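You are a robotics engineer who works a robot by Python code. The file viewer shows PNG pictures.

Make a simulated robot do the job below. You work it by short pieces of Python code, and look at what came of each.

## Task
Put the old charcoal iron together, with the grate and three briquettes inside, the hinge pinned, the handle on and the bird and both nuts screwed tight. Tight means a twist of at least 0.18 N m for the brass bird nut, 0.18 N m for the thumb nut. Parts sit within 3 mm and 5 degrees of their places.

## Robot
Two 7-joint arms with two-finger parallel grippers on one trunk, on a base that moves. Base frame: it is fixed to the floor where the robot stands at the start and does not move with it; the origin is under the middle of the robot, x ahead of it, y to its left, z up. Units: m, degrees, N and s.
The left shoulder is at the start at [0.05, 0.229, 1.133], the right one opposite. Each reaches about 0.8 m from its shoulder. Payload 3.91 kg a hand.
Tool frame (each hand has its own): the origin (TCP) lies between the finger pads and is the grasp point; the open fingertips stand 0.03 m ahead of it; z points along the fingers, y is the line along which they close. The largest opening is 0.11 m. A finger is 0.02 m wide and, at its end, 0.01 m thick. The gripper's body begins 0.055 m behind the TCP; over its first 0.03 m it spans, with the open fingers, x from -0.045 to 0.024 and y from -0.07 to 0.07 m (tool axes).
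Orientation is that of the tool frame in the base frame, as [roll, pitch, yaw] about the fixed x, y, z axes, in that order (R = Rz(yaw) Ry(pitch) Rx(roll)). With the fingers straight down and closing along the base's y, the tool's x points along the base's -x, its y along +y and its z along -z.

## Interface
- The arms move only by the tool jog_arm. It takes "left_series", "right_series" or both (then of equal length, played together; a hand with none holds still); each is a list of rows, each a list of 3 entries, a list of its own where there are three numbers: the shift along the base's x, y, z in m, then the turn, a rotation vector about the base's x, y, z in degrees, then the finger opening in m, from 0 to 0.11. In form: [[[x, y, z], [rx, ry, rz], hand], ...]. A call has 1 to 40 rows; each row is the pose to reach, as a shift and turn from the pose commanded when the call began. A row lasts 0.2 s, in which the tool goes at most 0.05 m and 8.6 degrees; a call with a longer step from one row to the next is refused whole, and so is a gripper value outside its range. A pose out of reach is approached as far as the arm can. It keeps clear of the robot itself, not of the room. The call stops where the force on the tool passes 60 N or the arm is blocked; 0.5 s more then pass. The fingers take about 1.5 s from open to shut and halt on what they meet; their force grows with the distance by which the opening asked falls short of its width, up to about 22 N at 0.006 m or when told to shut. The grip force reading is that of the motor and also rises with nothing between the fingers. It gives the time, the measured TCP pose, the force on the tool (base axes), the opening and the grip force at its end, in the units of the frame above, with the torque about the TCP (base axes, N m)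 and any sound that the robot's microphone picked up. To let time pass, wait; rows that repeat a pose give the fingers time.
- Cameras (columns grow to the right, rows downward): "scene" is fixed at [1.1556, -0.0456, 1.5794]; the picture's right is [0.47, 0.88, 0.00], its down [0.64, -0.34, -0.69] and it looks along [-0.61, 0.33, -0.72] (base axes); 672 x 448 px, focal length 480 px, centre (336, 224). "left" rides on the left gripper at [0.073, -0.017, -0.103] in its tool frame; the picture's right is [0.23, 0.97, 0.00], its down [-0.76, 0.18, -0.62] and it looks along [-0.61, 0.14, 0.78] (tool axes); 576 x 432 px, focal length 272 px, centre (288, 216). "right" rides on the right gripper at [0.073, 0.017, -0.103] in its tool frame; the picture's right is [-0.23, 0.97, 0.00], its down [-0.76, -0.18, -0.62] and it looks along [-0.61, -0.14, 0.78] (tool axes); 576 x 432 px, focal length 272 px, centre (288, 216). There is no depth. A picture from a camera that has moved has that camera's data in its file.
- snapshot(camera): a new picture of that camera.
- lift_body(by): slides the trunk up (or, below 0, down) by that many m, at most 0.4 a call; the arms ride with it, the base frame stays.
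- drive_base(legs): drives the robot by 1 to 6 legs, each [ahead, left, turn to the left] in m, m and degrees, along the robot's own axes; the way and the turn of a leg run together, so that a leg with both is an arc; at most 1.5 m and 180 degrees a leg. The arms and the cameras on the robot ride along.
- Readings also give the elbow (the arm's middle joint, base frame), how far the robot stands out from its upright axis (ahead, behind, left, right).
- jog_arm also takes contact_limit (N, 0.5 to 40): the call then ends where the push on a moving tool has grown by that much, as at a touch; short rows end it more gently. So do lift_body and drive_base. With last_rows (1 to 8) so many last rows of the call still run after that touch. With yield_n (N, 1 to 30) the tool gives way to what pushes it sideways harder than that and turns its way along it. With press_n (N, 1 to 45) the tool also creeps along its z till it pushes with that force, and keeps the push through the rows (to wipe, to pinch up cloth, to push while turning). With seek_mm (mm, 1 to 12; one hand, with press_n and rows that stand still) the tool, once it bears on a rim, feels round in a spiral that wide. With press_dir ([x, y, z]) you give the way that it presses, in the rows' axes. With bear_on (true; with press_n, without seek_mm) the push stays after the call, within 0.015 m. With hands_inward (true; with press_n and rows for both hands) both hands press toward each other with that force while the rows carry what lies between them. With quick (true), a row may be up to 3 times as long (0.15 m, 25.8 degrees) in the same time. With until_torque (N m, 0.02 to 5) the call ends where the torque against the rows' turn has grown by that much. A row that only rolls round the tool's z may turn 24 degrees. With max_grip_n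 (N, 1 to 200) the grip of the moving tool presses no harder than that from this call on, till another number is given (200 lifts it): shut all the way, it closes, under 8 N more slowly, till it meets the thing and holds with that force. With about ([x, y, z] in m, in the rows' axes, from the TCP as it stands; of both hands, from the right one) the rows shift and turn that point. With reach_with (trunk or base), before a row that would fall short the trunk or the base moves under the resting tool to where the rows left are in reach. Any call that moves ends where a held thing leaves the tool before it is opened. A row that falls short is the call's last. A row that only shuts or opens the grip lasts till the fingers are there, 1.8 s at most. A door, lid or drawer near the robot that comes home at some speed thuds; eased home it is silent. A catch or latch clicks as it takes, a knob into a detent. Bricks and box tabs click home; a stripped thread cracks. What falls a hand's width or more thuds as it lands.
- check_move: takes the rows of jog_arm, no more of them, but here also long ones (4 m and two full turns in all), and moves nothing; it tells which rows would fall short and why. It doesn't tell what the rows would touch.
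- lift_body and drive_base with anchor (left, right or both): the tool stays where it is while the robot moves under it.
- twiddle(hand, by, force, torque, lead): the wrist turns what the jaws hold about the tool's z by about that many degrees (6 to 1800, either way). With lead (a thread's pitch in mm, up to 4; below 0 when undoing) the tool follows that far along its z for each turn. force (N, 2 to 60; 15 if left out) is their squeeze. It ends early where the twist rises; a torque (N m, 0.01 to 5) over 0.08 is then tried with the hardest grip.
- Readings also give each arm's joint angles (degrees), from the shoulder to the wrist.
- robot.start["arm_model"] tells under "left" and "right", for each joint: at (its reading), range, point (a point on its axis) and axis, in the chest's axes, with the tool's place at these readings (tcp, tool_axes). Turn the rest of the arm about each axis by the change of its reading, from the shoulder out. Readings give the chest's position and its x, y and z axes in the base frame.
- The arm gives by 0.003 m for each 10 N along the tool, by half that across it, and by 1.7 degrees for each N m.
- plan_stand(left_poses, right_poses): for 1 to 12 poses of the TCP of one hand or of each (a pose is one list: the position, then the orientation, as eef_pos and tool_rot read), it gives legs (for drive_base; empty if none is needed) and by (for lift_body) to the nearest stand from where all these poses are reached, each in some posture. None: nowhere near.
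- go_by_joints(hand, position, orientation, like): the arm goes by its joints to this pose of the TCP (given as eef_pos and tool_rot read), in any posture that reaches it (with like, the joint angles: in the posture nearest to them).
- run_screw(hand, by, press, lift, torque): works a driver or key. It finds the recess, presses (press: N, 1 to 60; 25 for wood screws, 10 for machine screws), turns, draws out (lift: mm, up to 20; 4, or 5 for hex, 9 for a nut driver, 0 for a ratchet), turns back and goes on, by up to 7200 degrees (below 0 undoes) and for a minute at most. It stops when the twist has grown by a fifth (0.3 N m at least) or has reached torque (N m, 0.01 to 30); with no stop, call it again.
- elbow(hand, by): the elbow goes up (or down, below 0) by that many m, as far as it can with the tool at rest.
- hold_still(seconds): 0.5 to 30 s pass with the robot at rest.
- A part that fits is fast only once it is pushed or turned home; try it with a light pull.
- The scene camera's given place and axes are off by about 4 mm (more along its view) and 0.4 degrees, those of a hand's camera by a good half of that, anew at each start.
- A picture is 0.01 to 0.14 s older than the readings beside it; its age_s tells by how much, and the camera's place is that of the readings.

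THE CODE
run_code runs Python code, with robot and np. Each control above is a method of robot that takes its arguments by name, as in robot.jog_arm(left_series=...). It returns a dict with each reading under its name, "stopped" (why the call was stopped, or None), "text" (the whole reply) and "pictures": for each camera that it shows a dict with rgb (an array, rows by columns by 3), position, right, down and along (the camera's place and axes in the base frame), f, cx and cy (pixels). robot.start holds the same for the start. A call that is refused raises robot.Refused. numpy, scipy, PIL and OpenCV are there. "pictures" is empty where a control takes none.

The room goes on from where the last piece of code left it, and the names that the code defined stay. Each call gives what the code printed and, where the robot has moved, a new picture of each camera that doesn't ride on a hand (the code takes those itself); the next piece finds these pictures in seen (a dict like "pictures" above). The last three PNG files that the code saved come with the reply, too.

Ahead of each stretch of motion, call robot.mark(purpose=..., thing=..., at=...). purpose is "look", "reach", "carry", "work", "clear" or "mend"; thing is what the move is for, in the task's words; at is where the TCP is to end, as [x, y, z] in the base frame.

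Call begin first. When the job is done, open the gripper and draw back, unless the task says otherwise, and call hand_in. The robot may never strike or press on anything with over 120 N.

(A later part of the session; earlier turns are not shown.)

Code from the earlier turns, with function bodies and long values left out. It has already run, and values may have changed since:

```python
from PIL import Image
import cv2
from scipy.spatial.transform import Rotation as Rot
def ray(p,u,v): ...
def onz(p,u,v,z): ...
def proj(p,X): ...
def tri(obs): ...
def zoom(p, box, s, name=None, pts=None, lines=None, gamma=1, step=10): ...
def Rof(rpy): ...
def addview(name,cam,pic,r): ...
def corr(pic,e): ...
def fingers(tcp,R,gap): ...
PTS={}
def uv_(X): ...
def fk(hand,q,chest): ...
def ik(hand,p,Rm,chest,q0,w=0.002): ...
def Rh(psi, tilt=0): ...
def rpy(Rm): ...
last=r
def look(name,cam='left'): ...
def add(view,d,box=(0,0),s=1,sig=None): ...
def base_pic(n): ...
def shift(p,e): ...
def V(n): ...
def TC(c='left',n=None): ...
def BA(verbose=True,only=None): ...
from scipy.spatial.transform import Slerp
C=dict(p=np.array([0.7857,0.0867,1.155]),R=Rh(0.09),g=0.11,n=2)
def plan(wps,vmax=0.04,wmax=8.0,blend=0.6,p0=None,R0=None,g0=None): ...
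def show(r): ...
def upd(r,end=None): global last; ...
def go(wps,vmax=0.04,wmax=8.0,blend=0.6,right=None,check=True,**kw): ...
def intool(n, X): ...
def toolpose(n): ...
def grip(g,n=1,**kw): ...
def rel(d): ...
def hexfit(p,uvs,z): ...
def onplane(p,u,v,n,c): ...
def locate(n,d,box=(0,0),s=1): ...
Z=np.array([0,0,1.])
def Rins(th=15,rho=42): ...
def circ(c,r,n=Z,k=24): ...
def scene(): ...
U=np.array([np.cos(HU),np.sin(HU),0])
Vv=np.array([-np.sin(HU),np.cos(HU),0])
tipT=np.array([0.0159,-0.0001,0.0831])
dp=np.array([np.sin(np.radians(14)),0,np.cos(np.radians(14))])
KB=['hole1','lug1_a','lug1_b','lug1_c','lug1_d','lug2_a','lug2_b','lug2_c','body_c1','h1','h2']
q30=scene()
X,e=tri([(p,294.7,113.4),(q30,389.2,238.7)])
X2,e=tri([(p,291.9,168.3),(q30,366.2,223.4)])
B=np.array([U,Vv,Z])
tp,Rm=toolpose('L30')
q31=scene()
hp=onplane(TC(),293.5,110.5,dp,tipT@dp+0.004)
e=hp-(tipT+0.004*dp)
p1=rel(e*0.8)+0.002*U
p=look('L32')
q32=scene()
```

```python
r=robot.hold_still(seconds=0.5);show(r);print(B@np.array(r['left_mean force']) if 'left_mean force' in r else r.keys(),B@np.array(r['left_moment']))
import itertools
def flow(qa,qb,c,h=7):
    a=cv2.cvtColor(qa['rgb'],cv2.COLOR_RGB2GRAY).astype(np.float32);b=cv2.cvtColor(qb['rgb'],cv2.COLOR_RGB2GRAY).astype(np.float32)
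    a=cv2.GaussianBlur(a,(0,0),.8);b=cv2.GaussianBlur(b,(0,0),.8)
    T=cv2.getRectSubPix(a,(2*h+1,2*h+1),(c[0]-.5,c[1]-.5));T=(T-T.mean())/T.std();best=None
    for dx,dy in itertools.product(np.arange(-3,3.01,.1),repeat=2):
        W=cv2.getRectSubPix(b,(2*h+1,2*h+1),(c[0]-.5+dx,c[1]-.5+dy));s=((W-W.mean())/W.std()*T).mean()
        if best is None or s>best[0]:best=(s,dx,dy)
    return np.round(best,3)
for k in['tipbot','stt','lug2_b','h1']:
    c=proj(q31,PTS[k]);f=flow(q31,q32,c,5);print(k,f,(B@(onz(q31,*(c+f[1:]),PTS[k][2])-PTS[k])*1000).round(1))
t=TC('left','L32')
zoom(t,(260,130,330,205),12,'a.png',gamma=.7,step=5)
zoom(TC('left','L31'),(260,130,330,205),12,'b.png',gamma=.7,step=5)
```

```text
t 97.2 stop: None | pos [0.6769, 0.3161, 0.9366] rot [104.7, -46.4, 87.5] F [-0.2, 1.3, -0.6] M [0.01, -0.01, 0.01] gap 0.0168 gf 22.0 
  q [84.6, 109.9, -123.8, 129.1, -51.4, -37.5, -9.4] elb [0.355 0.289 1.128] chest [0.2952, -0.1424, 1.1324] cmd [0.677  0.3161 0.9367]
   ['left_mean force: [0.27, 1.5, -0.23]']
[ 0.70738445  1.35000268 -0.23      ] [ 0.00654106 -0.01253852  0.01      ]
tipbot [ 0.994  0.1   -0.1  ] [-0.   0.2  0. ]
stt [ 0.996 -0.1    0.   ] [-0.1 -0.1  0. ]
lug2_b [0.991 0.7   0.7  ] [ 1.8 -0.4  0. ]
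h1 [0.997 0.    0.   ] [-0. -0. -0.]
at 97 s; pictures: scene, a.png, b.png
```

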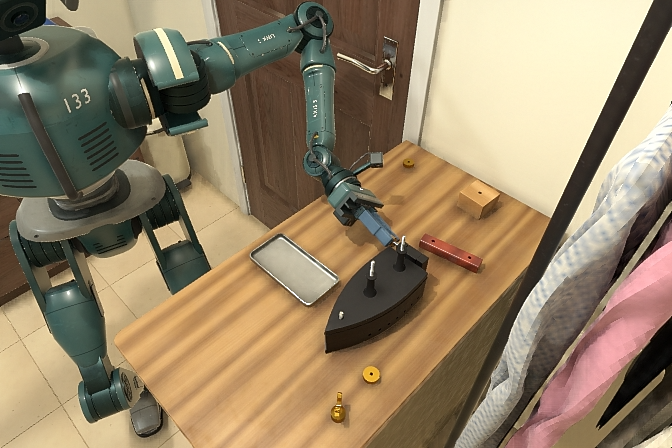

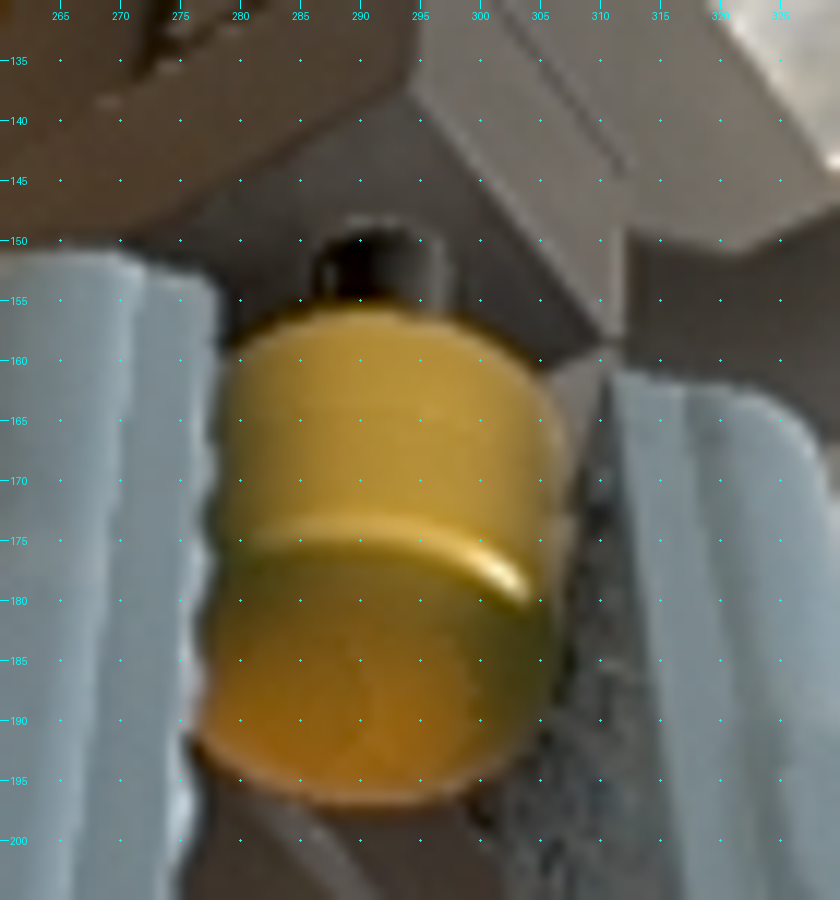

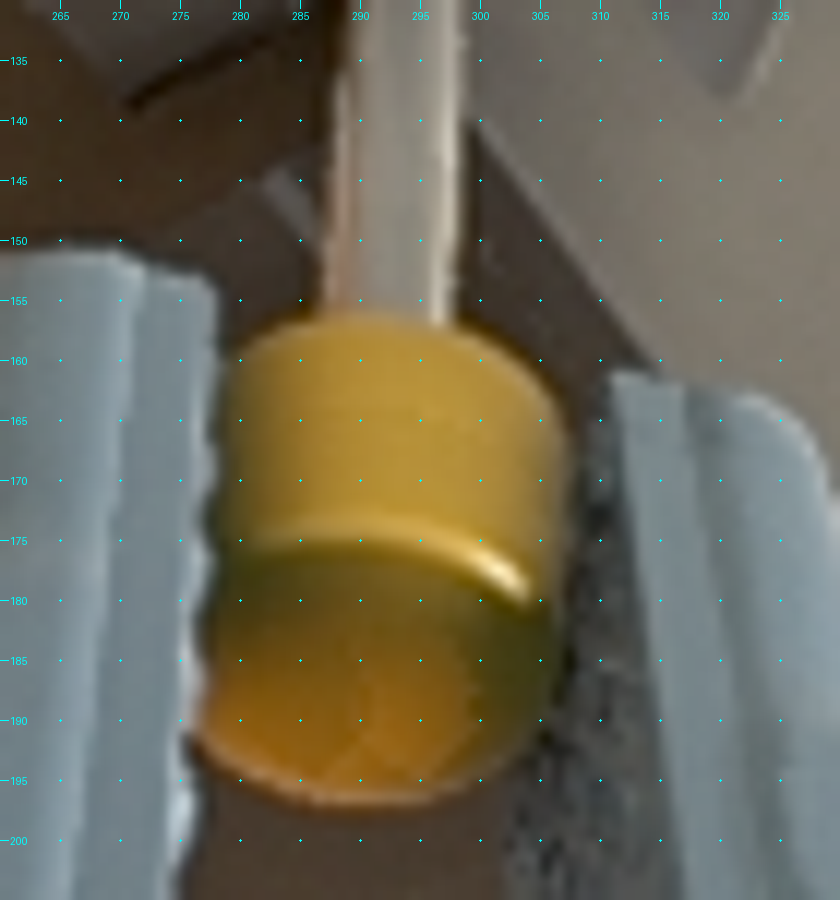

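```python
piv=PTS['hole1']+0.0018*U
dR=Rot.from_rotvec(np.radians(-1.1)*Z+np.radians(1.1)*Vv).as_matrix()
p1=piv+dR@(C['p']-piv)+0.0006*Vv-0.001*U
r=go([(p1,dR@C['R'],None),(p1+0.014*U,None,None)],0.0015,0.7,blend=0.3,contact_limit=3.5)
p=look('L33')
zoom(p,(220,80,380,230),7,'a.png',gamma=.6)
q33=scene();zoom(q33,(355,210,435,280),12,'b.png',gamma=.7,pts=[C['p']+C['R']@tipT,PTS['lug2_b']])
print(B@(C['p']+C['R']@tipT-PTS['hole1']))
def ironshift(q):
    for k in['tipbot','lug2_b']:
        c=proj(q31,PTS[k]);f=flow(q31,q,c,5);print(k,f,(B@(onz(q31,*(c+f[1:]),PTS[k][2])-PTS[k])*1000).round(1))
ironshift(q33)
```

```text
t 99.0 stop: stopped in row 7 (left hand): the force on the tool changed by as much as was asked; the commanded pose now lies on the row's line, as far along as the tool got | pos [0.6775, 0.3184, 0.9383] rot [106.3, -45.9, 85.1] F [0.8, 0.2, 0.4] M [-0.02, -0.01, -0.03] gap 0.0168 gf 22.5 
  q [84.1, 110.6, -122.0, 128.6, -50.6, -34.1, -9.3] elb [0.352 0.288 1.131] chest [0.2952, -0.1425, 1.1324] cmd [0.6775 0.3184 0.9383]
   ["left joints allow a turn about the tool's z of: [170.0, -300.0]", "stopped in row 7 (left hand): the force on the tool changed by as much as was asked; the commanded pose now lies on the row's line, as far along as the tool got"]
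L33 cam in tool [ 0.0738 -0.0183 -0.1031] [-0.607   0.1424  0.7818]
[ 0.04558378 -0.00142641  0.00056238]
tipbot [ 0.995  0.1   -0.1  ] [-0.   0.2  0. ]
lug2_b [0.991 0.7   0.7  ] [ 1.8 -0.4  0. ]
at 99 s; pictures: scene, a.png, b.png
```

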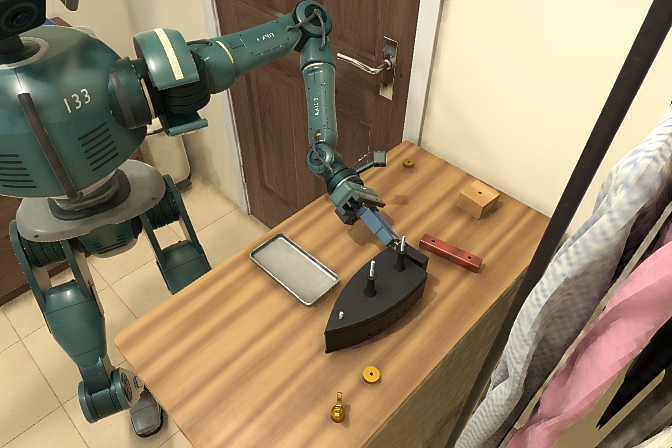

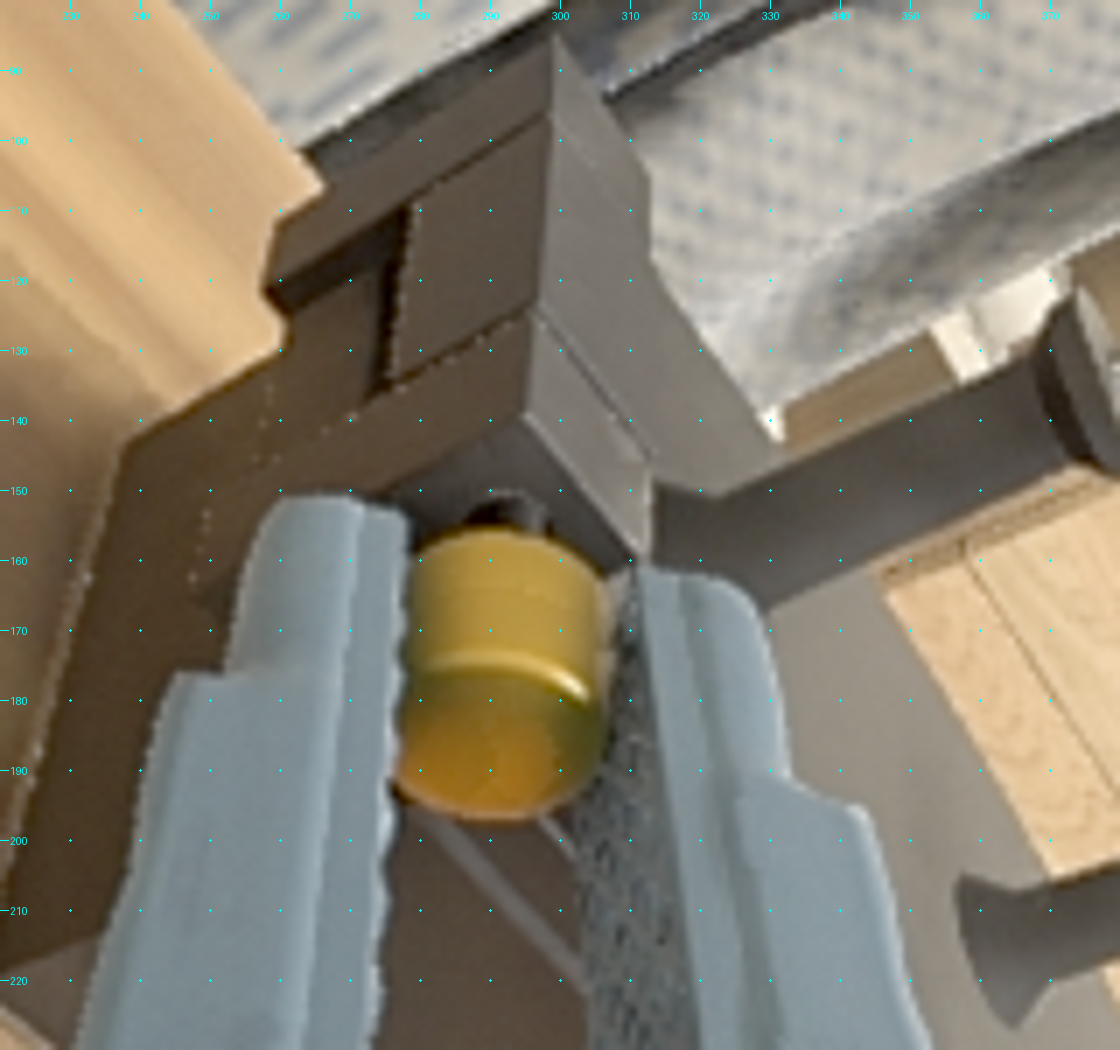

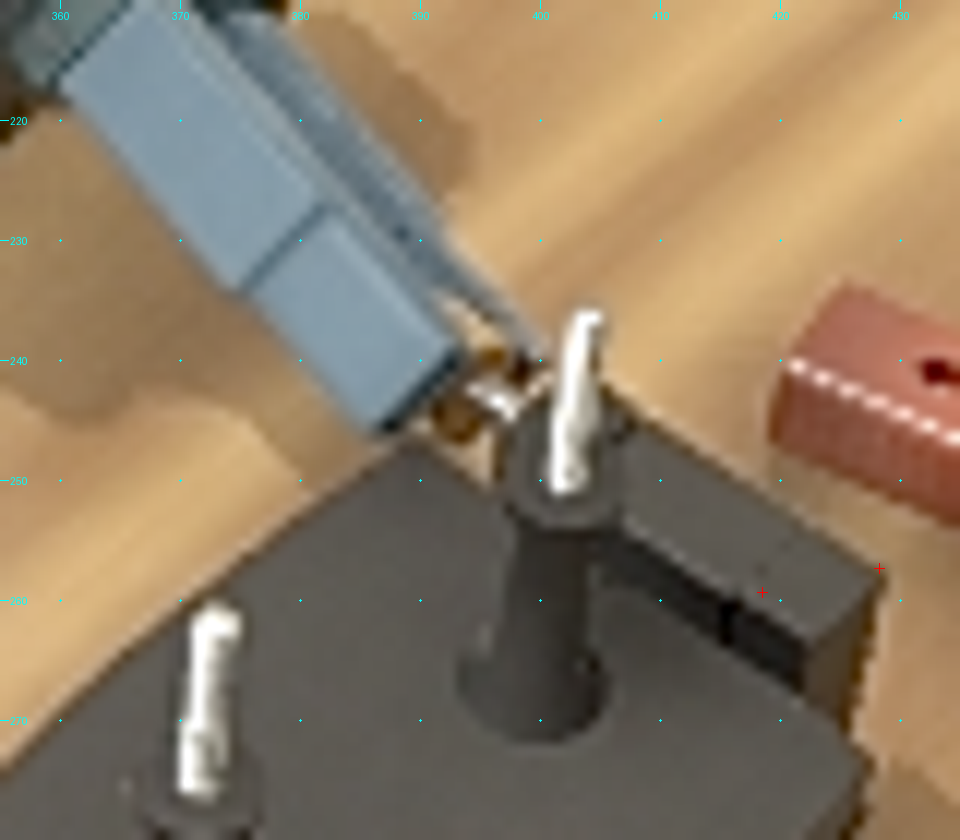

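```python
HU2=np.radians(16.95);U2=np.array([np.cos(HU2),np.sin(HU2),0]);V2=np.array([-np.sin(HU2),np.cos(HU2),0])
cen=piv+(0.057-0.023)/2*U2+0.003*V2
robot.mark(purpose="clear",thing="hinge pin",at=(C['p']-0.022*U).tolist())
grip(0.026)
Rt=Rh(106.95)
Rmid=Slerp([0,1],Rot.from_matrix([C['R'],Rt]))([0.04,0.88]).as_matrix()
robot.mark(purpose="reach",thing="hinge pin",at=[cen[0],cen[1],0.957])
w=[(C['p']-0.024*U+0.002*Z,None,None),(cen-0.035*U+0.025*Vv+0.062*Z,Rmid[1],0.096),(cen+0.05*Z,Rt,0.098)]
rows,_=plan(w,0.02,7.5,blend=0.4);q=np.array(last['left_joint angles'])
for row in rows:
    pp=C['p']+row[0];RR=Rot.from_rotvec(np.radians(row[1])).as_matrix()@C['R']
    print(uv_(pp+RR@[0,row[2]/2+.005,.03]),uv_(pp+RR@[0,-row[2]/2-.005,.03]),round(row[2],3))
go(w,0.02,7.5,blend=0.4,check='only')
```

```text
t 99.6 stop: None | pos [0.6775, 0.3184, 0.9383] rot [106.3, -45.9, 85.1] F [-0.2, -0.1, 0.0] M [0.02, 0.01, -0.02] gap 0.0255 gf 0.0 
  q [84.1, 110.6, -122.0, 128.6, -50.6, -34.1, -9.3] elb [0.352 0.288 1.131] chest [0.2952, -0.1425, 1.1324] cmd [0.6775 0.3184 0.9383]
   ["left joints allow a turn about the tool's z of: [170.0, -300.0]", 'left_mean force: [0.08, 0.44, 0.09]']
[0.763 0.084 0.945] [0.763 0.111 0.921] 0.026
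[0.749 0.084 0.946] [0.749 0.111 0.922] 0.026
[0.747 0.081 0.948] [0.749 0.112 0.924] 0.03
[0.748 0.078 0.95 ] [0.753 0.114 0.926] 0.034
[0.748 0.075 0.951] [0.756 0.117 0.928] 0.038
[0.747 0.073 0.952] [0.76  0.119 0.931] 0.042
[0.746 0.071 0.953] [0.763 0.121 0.933] 0.047
[0.744 0.07  0.953] [0.767 0.124 0.936] 0.051
[0.742 0.07  0.954] [0.771 0.126 0.939] 0.055
[0.739 0.07  0.954] [0.776 0.128 0.942] 0.059
[0.737 0.071 0.954] [0.78  0.129 0.945] 0.063
[0.733 0.073 0.954] [0.785 0.131 0.948] 0.067
[0.73  0.076 0.954] [0.79  0.132 0.951] 0.072
[0.727 0.08  0.955] [0.795 0.133 0.954] 0.076
[0.724 0.085 0.955] [0.8   0.134 0.957] 0.08
[0.721 0.091 0.957] [0.805 0.134 0.96 ] 0.084
[0.718 0.097 0.958] [0.809 0.134 0.963] 0.088
[0.716 0.104 0.961] [0.814 0.134 0.966] 0.092
[0.717 0.11  0.962] [0.821 0.131 0.967] 0.096
[0.729 0.107 0.958] [0.835 0.118 0.961] 0.097
[0.74  0.104 0.954] [0.847 0.107 0.955] 0.098
[0.745 0.103 0.953] [0.853 0.102 0.953] 0.098
22 every row is in reach
at 100 s; pictures: scene
```

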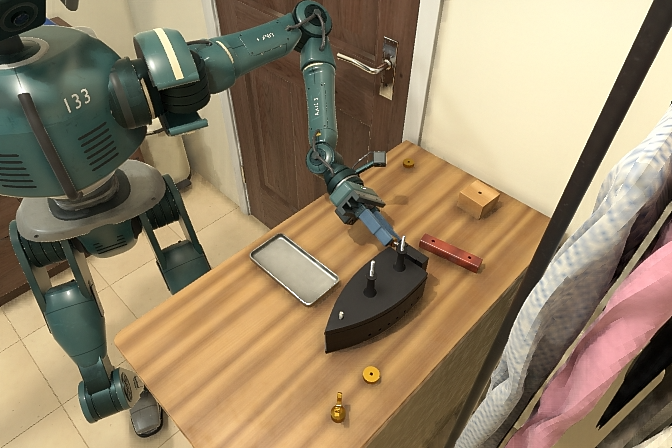

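```python
Rmid=Slerp([0,1],Rot.from_matrix([C['R'],Rt]))([0.22,0.88]).as_matrix()
w=[(C['p']-0.025*U+0.001*Z,None,None),(C['p']-0.024*U+0.035*Z+0.016*Vv,Rmid[0],0.035),(cen-0.025*U+0.02*Vv+0.068*Z,Rmid[1],0.096),(cen+0.052*Z,Rt,0.098)]
go(w,0.02,7.5,blend=0.4)
p=look('L34')
zoom(p,(160,40,420,240),5.5,'a.png',gamma=.6,pts=[PTS[k]+.0018*U for k in KB[:-2]])
```

```text
t 104.4 stop: None | pos [0.7317, 0.3337, 0.9842] rot [179.8, -0.1, -73.1] F [-0.8, 0.0, 0.4] M [-0.01, -0.01, 0.01] gap 0.0959 gf 0.0 
  q [88.6, 76.0, -80.9, 89.1, -90.3, 97.9, -60.1] elb [0.532 0.237 1.135] chest [0.2952, -0.1425, 1.1324] cmd [0.7322 0.3349 0.9846]
   ["left joints allow a turn about the tool's z of: [110.0, -230.0]"]
L34 cam in tool [ 0.0722 -0.0186 -0.1024] [-0.606   0.1429  0.7824]
at 104 s; pictures: scene, a.png
```

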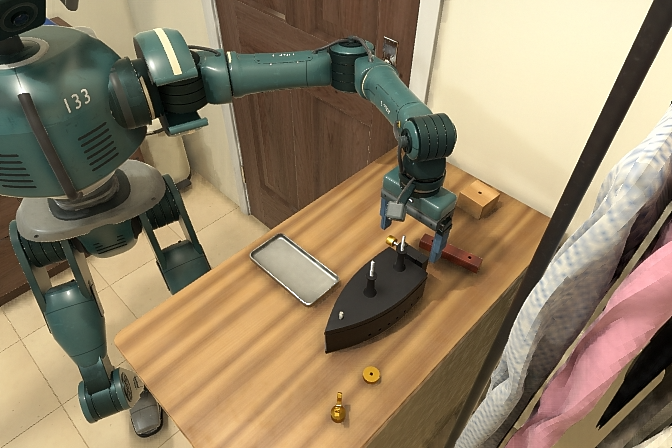

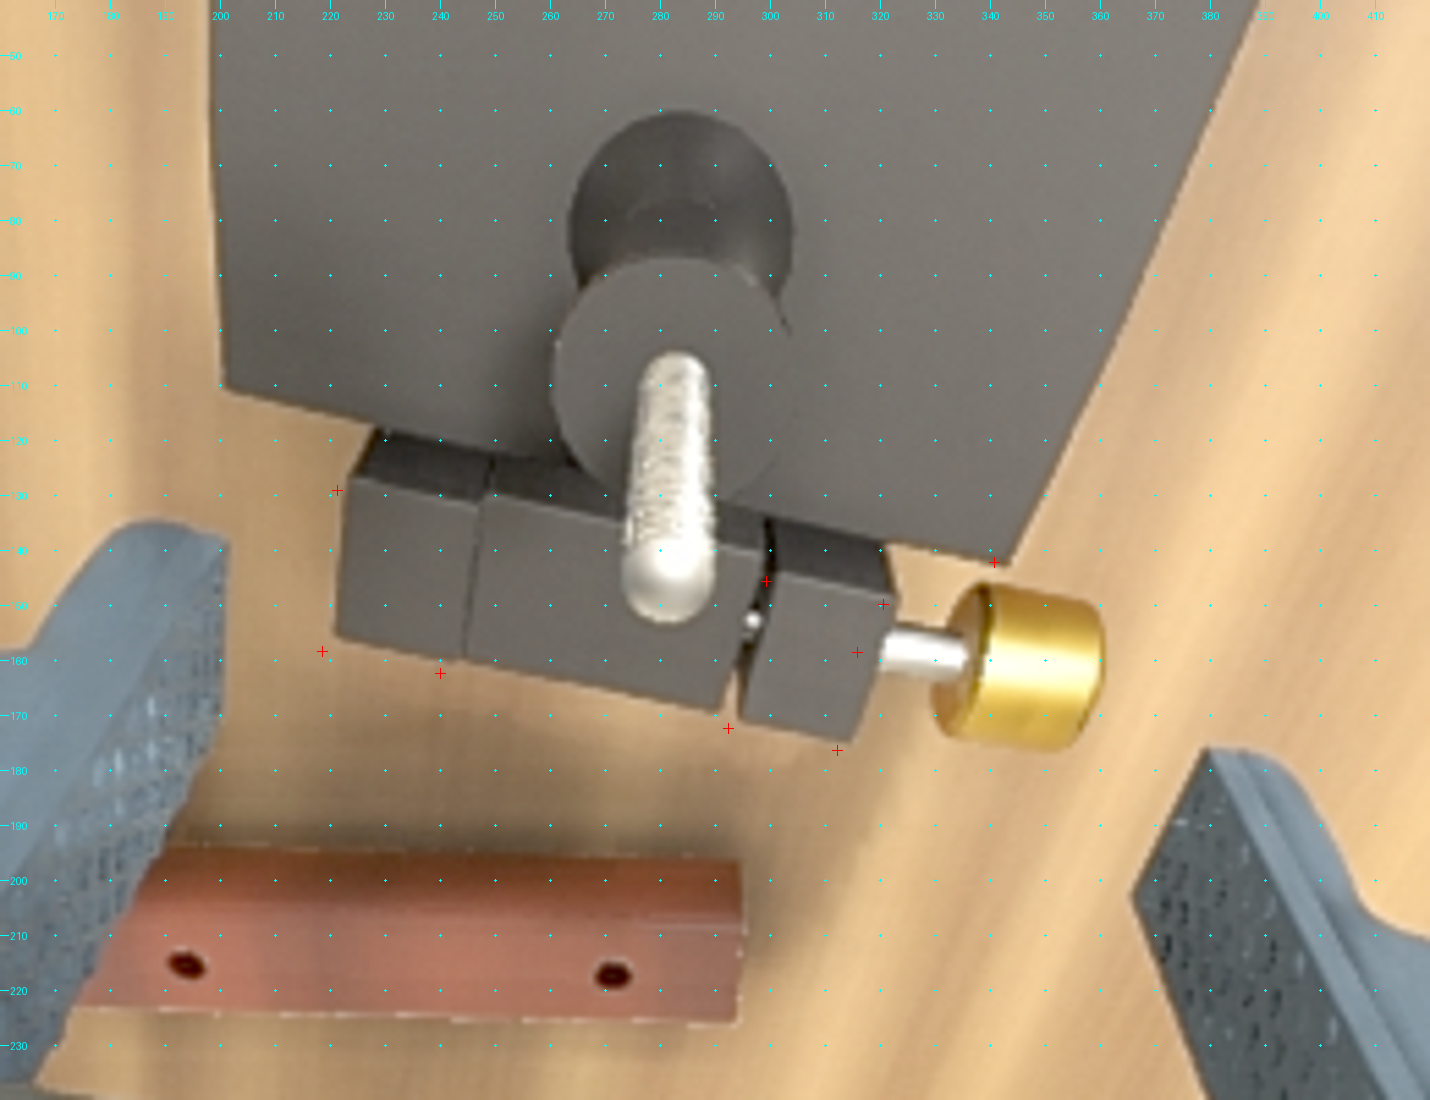

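```python
locate('L34',dict(h1=(613,975),h2=(186,965)),(160,40),5.5)
p=V('L34')
for k,(x,y,z) in dict(l2b=(334,635,.9403),l2c=(349,476,.9403),l1a=(851,744,.9403),l1d=(899,596,.9403),l1b=(738,717,.9403),lidlug_b=(717,712,.9403),lidlug_f=(764,552,.9403),c2=(223,389,.9288),c1=(1008,567,.9288),sh0=(880,647,.933),sh1=(962,658,.933),htop=(1070,676,.933),gap=(752,623,.933)).items():
    X=onz(p,160+x/5.5,40+y/5.5,z);print(k,intool('L34',X).round(4),(B@(X-PTS['hole1'])).round(4))
zoom(p,(280,125,375,185),14,'a.png',gamma=.7,step=5)
```

```text
locate [0.5 1.1 0.6] [-0.2  0.   0.   0.1] [0.7327 0.3353 0.9845] [ 1.7977e+02 -1.3000e-01 -7.2930e+01]
l2b [-0.0057 -0.0405  0.044 ] [0.0593 0.008  0.0074]
l2c [ 0.012  -0.0403  0.0441] [ 0.059  -0.0098  0.0074]
l1a [-0.0062  0.0172  0.0442] [0.0016 0.0088 0.0074]
l1d [0.0121 0.0171 0.0443] [ 0.0016 -0.0094  0.0074]
l1b [-0.0057  0.004   0.0442] [0.0148 0.0082 0.0074]
lidlug_b [-0.0056  0.0015  0.0442] [0.0173 0.0081 0.0074]
lidlug_f [0.0136 0.002  0.0442] [ 0.0167 -0.011   0.0074]
c2 [ 0.0136 -0.0556  0.0555] [ 0.0742 -0.0114 -0.0041]
c1 [0.0133 0.0306 0.0558] [-0.012  -0.0106 -0.0041]
sh0 [0.0027 0.0186 0.0516] [ 0.0002 -0.      0.0001]
sh1 [0.0034 0.028  0.0516] [-0.0093 -0.0007  0.0001]
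htop [0.004  0.0409 0.0517] [-0.0222 -0.0012  0.0001]
gap [0.0023 0.0037 0.0515] [0.015  0.0003 0.0001]
at 104 s; pictures: a.png
```

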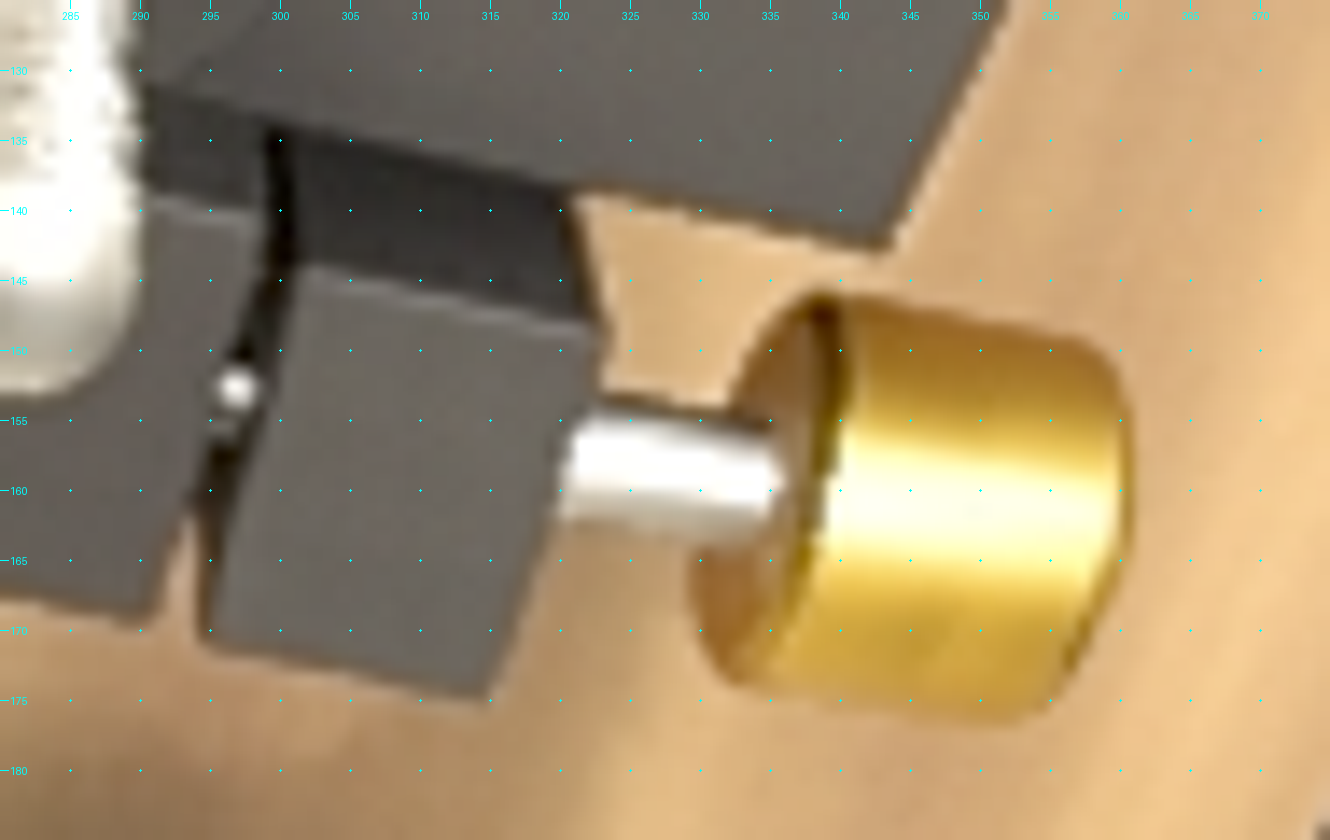

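```python
robot.mark(purpose="work",thing="hinge pin",at=rel([0.0007,-0.005,0.028]).tolist())
go([(rel([0.0007,0.0003,0.028]),None,0.09)],0.012)
rows=[]
for g in [0.086,0.082,0.078,0.075,0.072,0.069,0.066,0.062,0.062,0.062]:
    s=float(np.clip((0.079-g)/2,0,0.005));rows.append([(s*U2).tolist(),[0,0,0],g])
r=upd(robot.jog_arm(left_series=rows),(C['p']+0.005*U2,C['R'],0.062))
p=look('L35')
zoom(p,(160,60,420,260),5.5,'a.png',gamma=.6)
```

```text
t 105.5 stop: None | pos [0.732, 0.3359, 0.9552] rot [179.8, -0.1, -73.1] F [0.4, 0.1, 0.6] M [0.02, 0.0, 0.01] gap 0.09 gf 0.0 
  q [85.4, 76.5, -82.1, 89.7, -90.9, 93.6, -60.0] elb [0.531 0.233 1.129] chest [0.2952, -0.1425, 1.1324] cmd [0.7321 0.3345 0.9563]
   ["left joints allow a turn about the tool's z of: [110.0, -230.0]"]
t 118.1 stop: None | pos [0.7372, 0.3363, 0.9564] rot [179.8, -0.3, -73.1] F [-3.0, -3.3, -0.1] M [0.03, -0.1, -0.12] gap 0.0734 gf 21.7 
  q [87.9, 76.0, -84.9, 88.3, -90.2, 92.9, -60.9] elb [0.533 0.237 1.132] chest [0.295, -0.1425, 1.1324] cmd [0.7369 0.336  0.9563]
   ["left joints allow a turn about the tool's z of: [110.0, -230.0]", 'left_mean force: [-3.02, -1.93, -1.72]']
L35 cam in tool [ 0.0711 -0.0157 -0.1027] [-0.605   0.141   0.7836]
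at 118 s; pictures: scene, a.png
```

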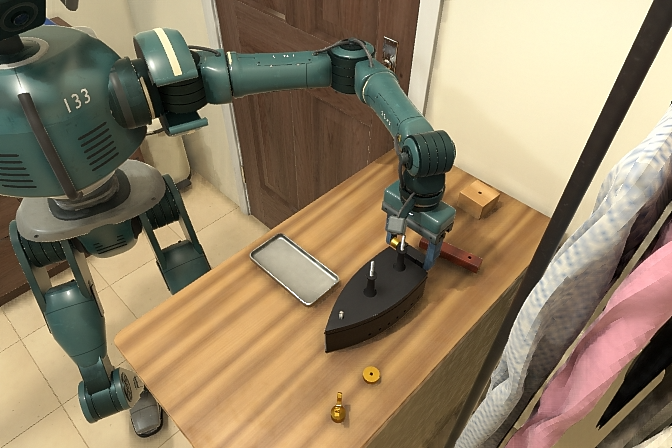

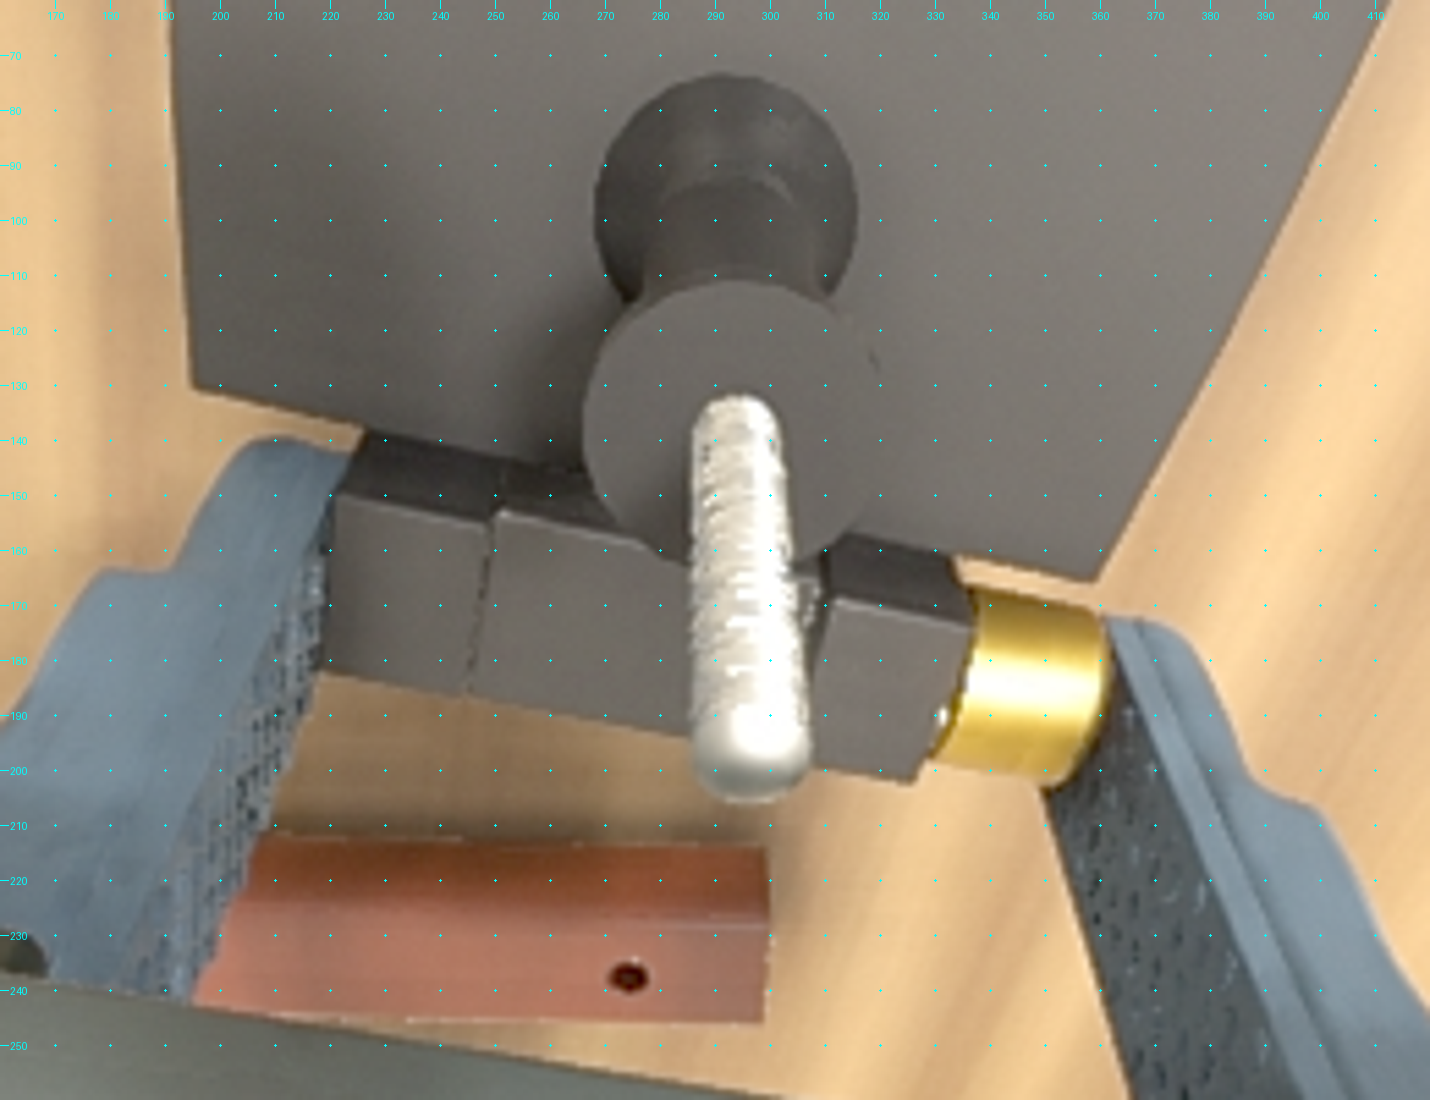

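```python
locate('L35',dict(h1=(629,977)),(160,60),5.5)
p=V('L35')
for k,(x,y,z) in dict(l2c=(336,496,.9403),l1a=(916,785,.9403),l1d=(975,626,.9403),c2=(192,387,.9288),c1=(1097,581,.9288)).items():
    X=onz(p,160+x/5.5,60+y/5.5,z);print(k,intool('L35',X).round(4),(B@(X-PTS['hole1'])).round(4))
a=(onz(p,160+916/5.5,60+785/5.5,.9403)+onz(p,160+975/5.5,60+626/5.5,.9403))/2;a[2]=.933
zoom(p,(315,155,375,215),16,'a.png',gamma=.7,step=5,lines=[circ(a,.0087,U2),circ(a-.013*U2,.0087,U2)])
zoom(p,(315,155,375,215),16,'b.png',gamma=.7,step=5,lines=[circ(a-.003*U2,.0087,U2),circ(a-.016*U2,.0087,U2)])
a4=PTS['hole1']+0.0016*U-0.001*Vv
zoom(V('L34'),(315,135,375,195),16,'c.png',gamma=.7,step=5,lines=[circ(a4-.011*U2,.0087,U2),circ(a4-.024*U2,.0087,U2)])
print(last['text'])
```

```text
locate [-0.3  0.3  0.4] [0.  0.1] [0.7362 0.3371 0.9565] [179.88  -0.42 -72.95]
l2c [ 0.0121 -0.0363  0.0162] [ 0.059  -0.009   0.0074]
l1a [-0.0058  0.0216  0.0162] [0.0013 0.0093 0.0074]
l1d [0.0123 0.0213 0.0163] [ 0.0014 -0.0088  0.0074]
c2 [ 0.0138 -0.0514  0.0276] [ 0.0741 -0.011  -0.0041]
c1 [0.0138 0.035  0.0278] [-0.0123 -0.0103 -0.0041]
t: 118.1
left_eef_pos: [0.7372, 0.3363, 0.9564]
left_tool_rot: [179.8, -0.3, -73.1]
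left_force: [-3.0, -3.3, -0.1]
left_mean force: [-3.02, -1.93, -1.72]
left_moment: [0.03, -0.1, -0.12]
left_finger_gap: 0.0734
left_gripper_force: 21.7
left_joint angles: [87.9, 76.0, -84.9, 88.3, -90.2, 92.9, -60.9]
left_elbow: [0.438, 0.3847, 1.1318]
right_eef_pos: [0.6296, -0.3623, 1.1745]
right_tool_rot: [180.0, 0.1, -179.9]
right_force: [-0.2, -0.1, -0.4]
right_mean force: [-0.08, -0.03, 0.0]
right_moment: [0.02, -0.01, 0.0]
right_finger_gap: 0.11
right_gripper_force: 0.0
right_joint angles: [127.2, 54.1, -87.6, 113.6, -55.5, 109.7, -113.8]
right_elbow: [0.5033, -0.611, 1.2524]
left joints allow a turn about the tool's z of: [110.0, -230.0]
trunk travel left (down, up): [-0.352, 0.151]
robot x, y, heading: [0.293, -0.141, 0.1]
stands out: [0.502, 0.295, 0.578, 0.53]
chest position: [0.295, -0.1425, 1.1324]
chest axes: [[1.0, 0.0015, 0.0002], [-0.0015, 1.0, 0.0], [-0.0002, 0.0, 1.0]]
at 118 s; pictures: a.png, b.png, c.png
```

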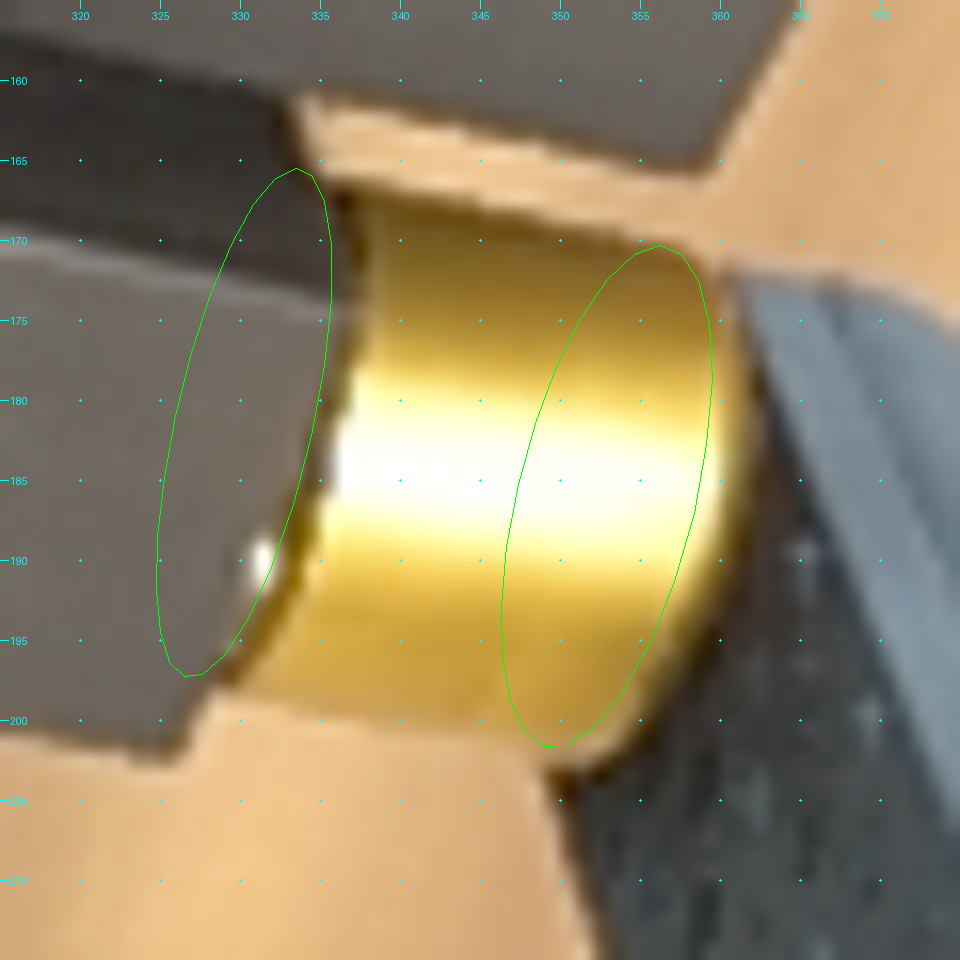

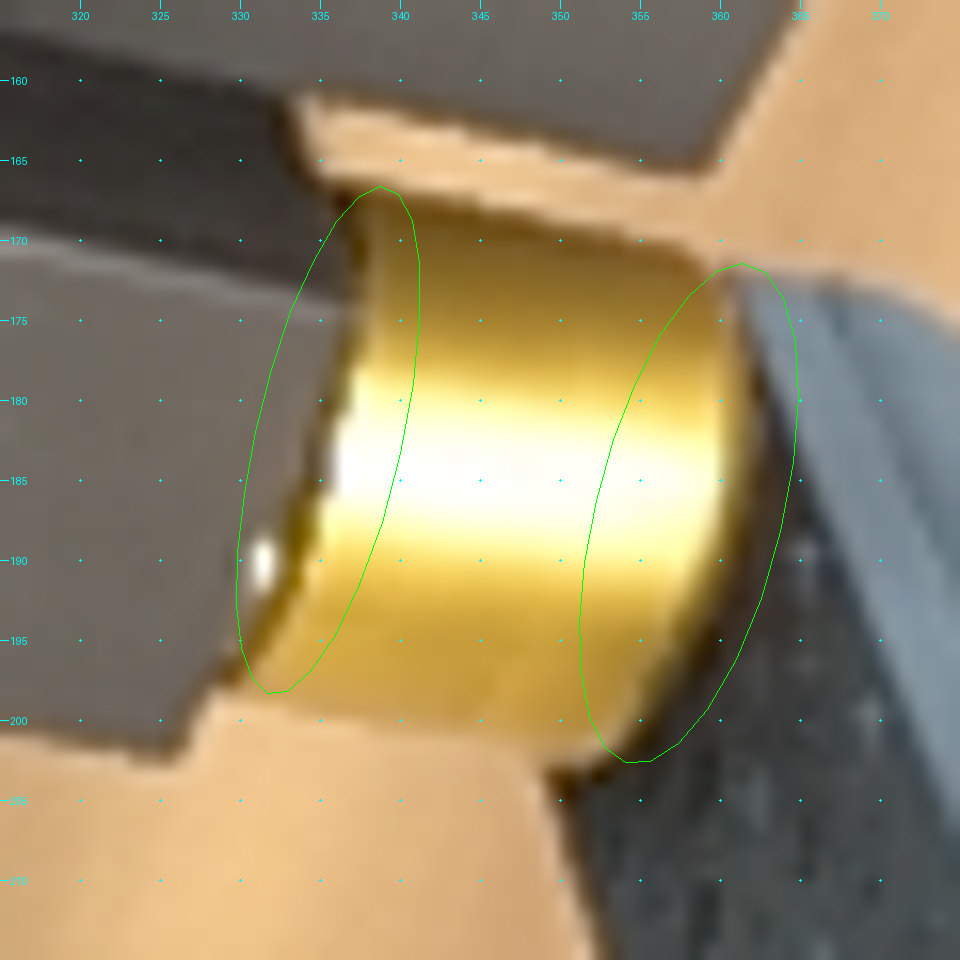

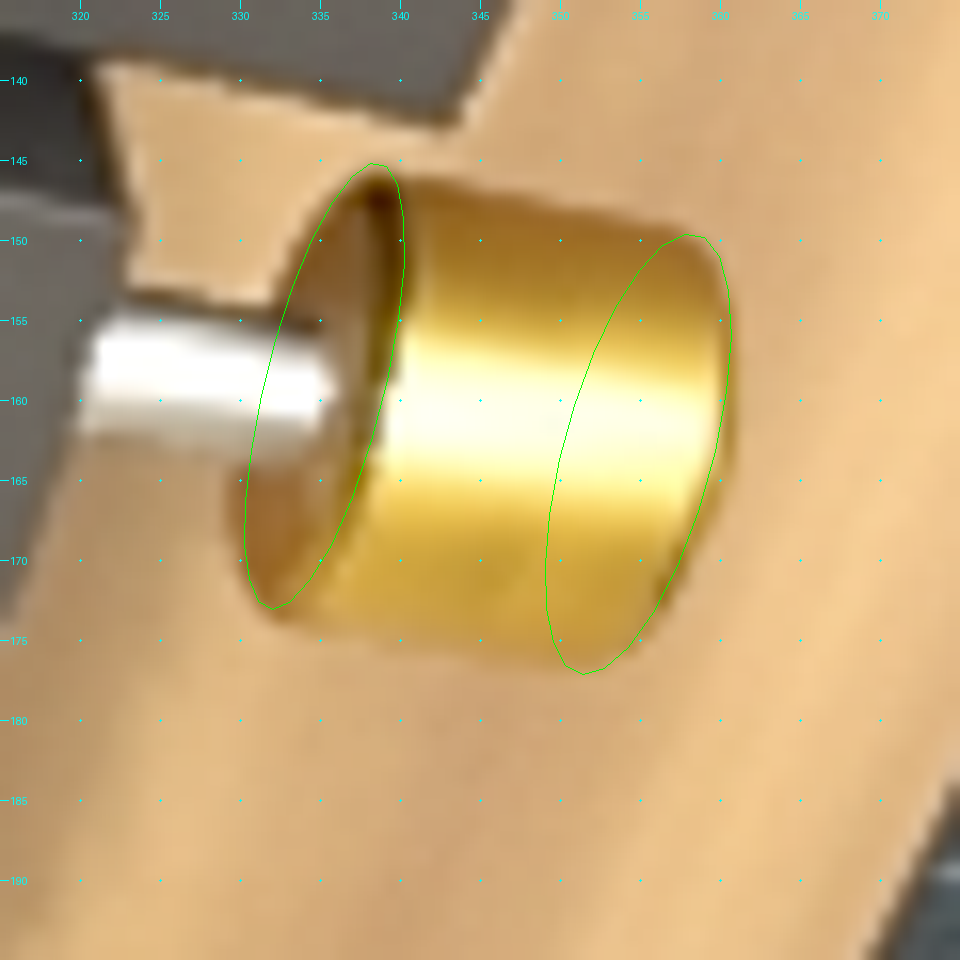

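```python
robot.mark(purpose="clear",thing="hinge pin",at=(C['p']+0.03*Z).tolist())
grip(0.086)
hc=(PTS['h1']+PTS['h2'])/2;hh=np.degrees(np.arctan2(*(PTS['h2']-PTS['h1'])[1::-1]));print(hc,hh)
robot.mark(purpose="reach",thing="handle",at=[hc[0],hc[1],0.894])
go([(C['p']+0.032*Z,None,None),((hc[0],hc[1],0.975),Rh(hh+8),0.042),((hc[0],hc[1],0.932),Rh(hh),0.04)],0.025)
p=look('L36')
zoom(p,(160,30,420,270),5,'a.png',gamma=.8,pts=[PTS['h1'],PTS['h2']])
q36=scene();zoom(q36,(320,220,440,330),10,'b.png',gamma=.6,step=5)
Image.fromarray(p['rgb']).save('c.png')
```

```text
t 119.7 stop: None | pos [0.7371, 0.3364, 0.9564] rot [179.9, -0.3, -73.1] F [-0.7, 0.8, 0.4] M [0.0, 0.0, -0.02] gap 0.0864 gf 0.2 
  q [87.8, 76.1, -84.9, 88.4, -90.2, 92.9, -60.9] elb [0.533 0.237 1.132] chest [0.2952, -0.1425, 1.1324] cmd [0.7369 0.3361 0.9563]
   ["left joints allow a turn about the tool's z of: [110.0, -230.0]", 'left_mean force: [-0.03, -0.17, -0.34]']
[0.73514858 0.44047275 0.88075277] 28.269196973332775
t 123.0 stop: None | pos [0.7353, 0.4404, 0.9323] rot [180.0, -0.1, -151.8] F [-0.2, 0.3, 0.3] M [0.02, 0.01, -0.01] gap 0.0406 gf 0.1 
  q [82.9, 75.5, -82.5, 68.4, -91.9, 90.1, -159.1] elb [0.535 0.232 1.124] chest [0.2952, -0.1425, 1.1324] cmd [0.7352 0.4405 0.932 ]
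   ["left joints allow a turn about the tool's z of: [10.0, -330.0]"]
L36 cam in tool [ 0.0722 -0.0181 -0.1034] [-0.6074  0.1432  0.7813]
at 123 s; pictures: scene, a.png, b.png, c.png
```

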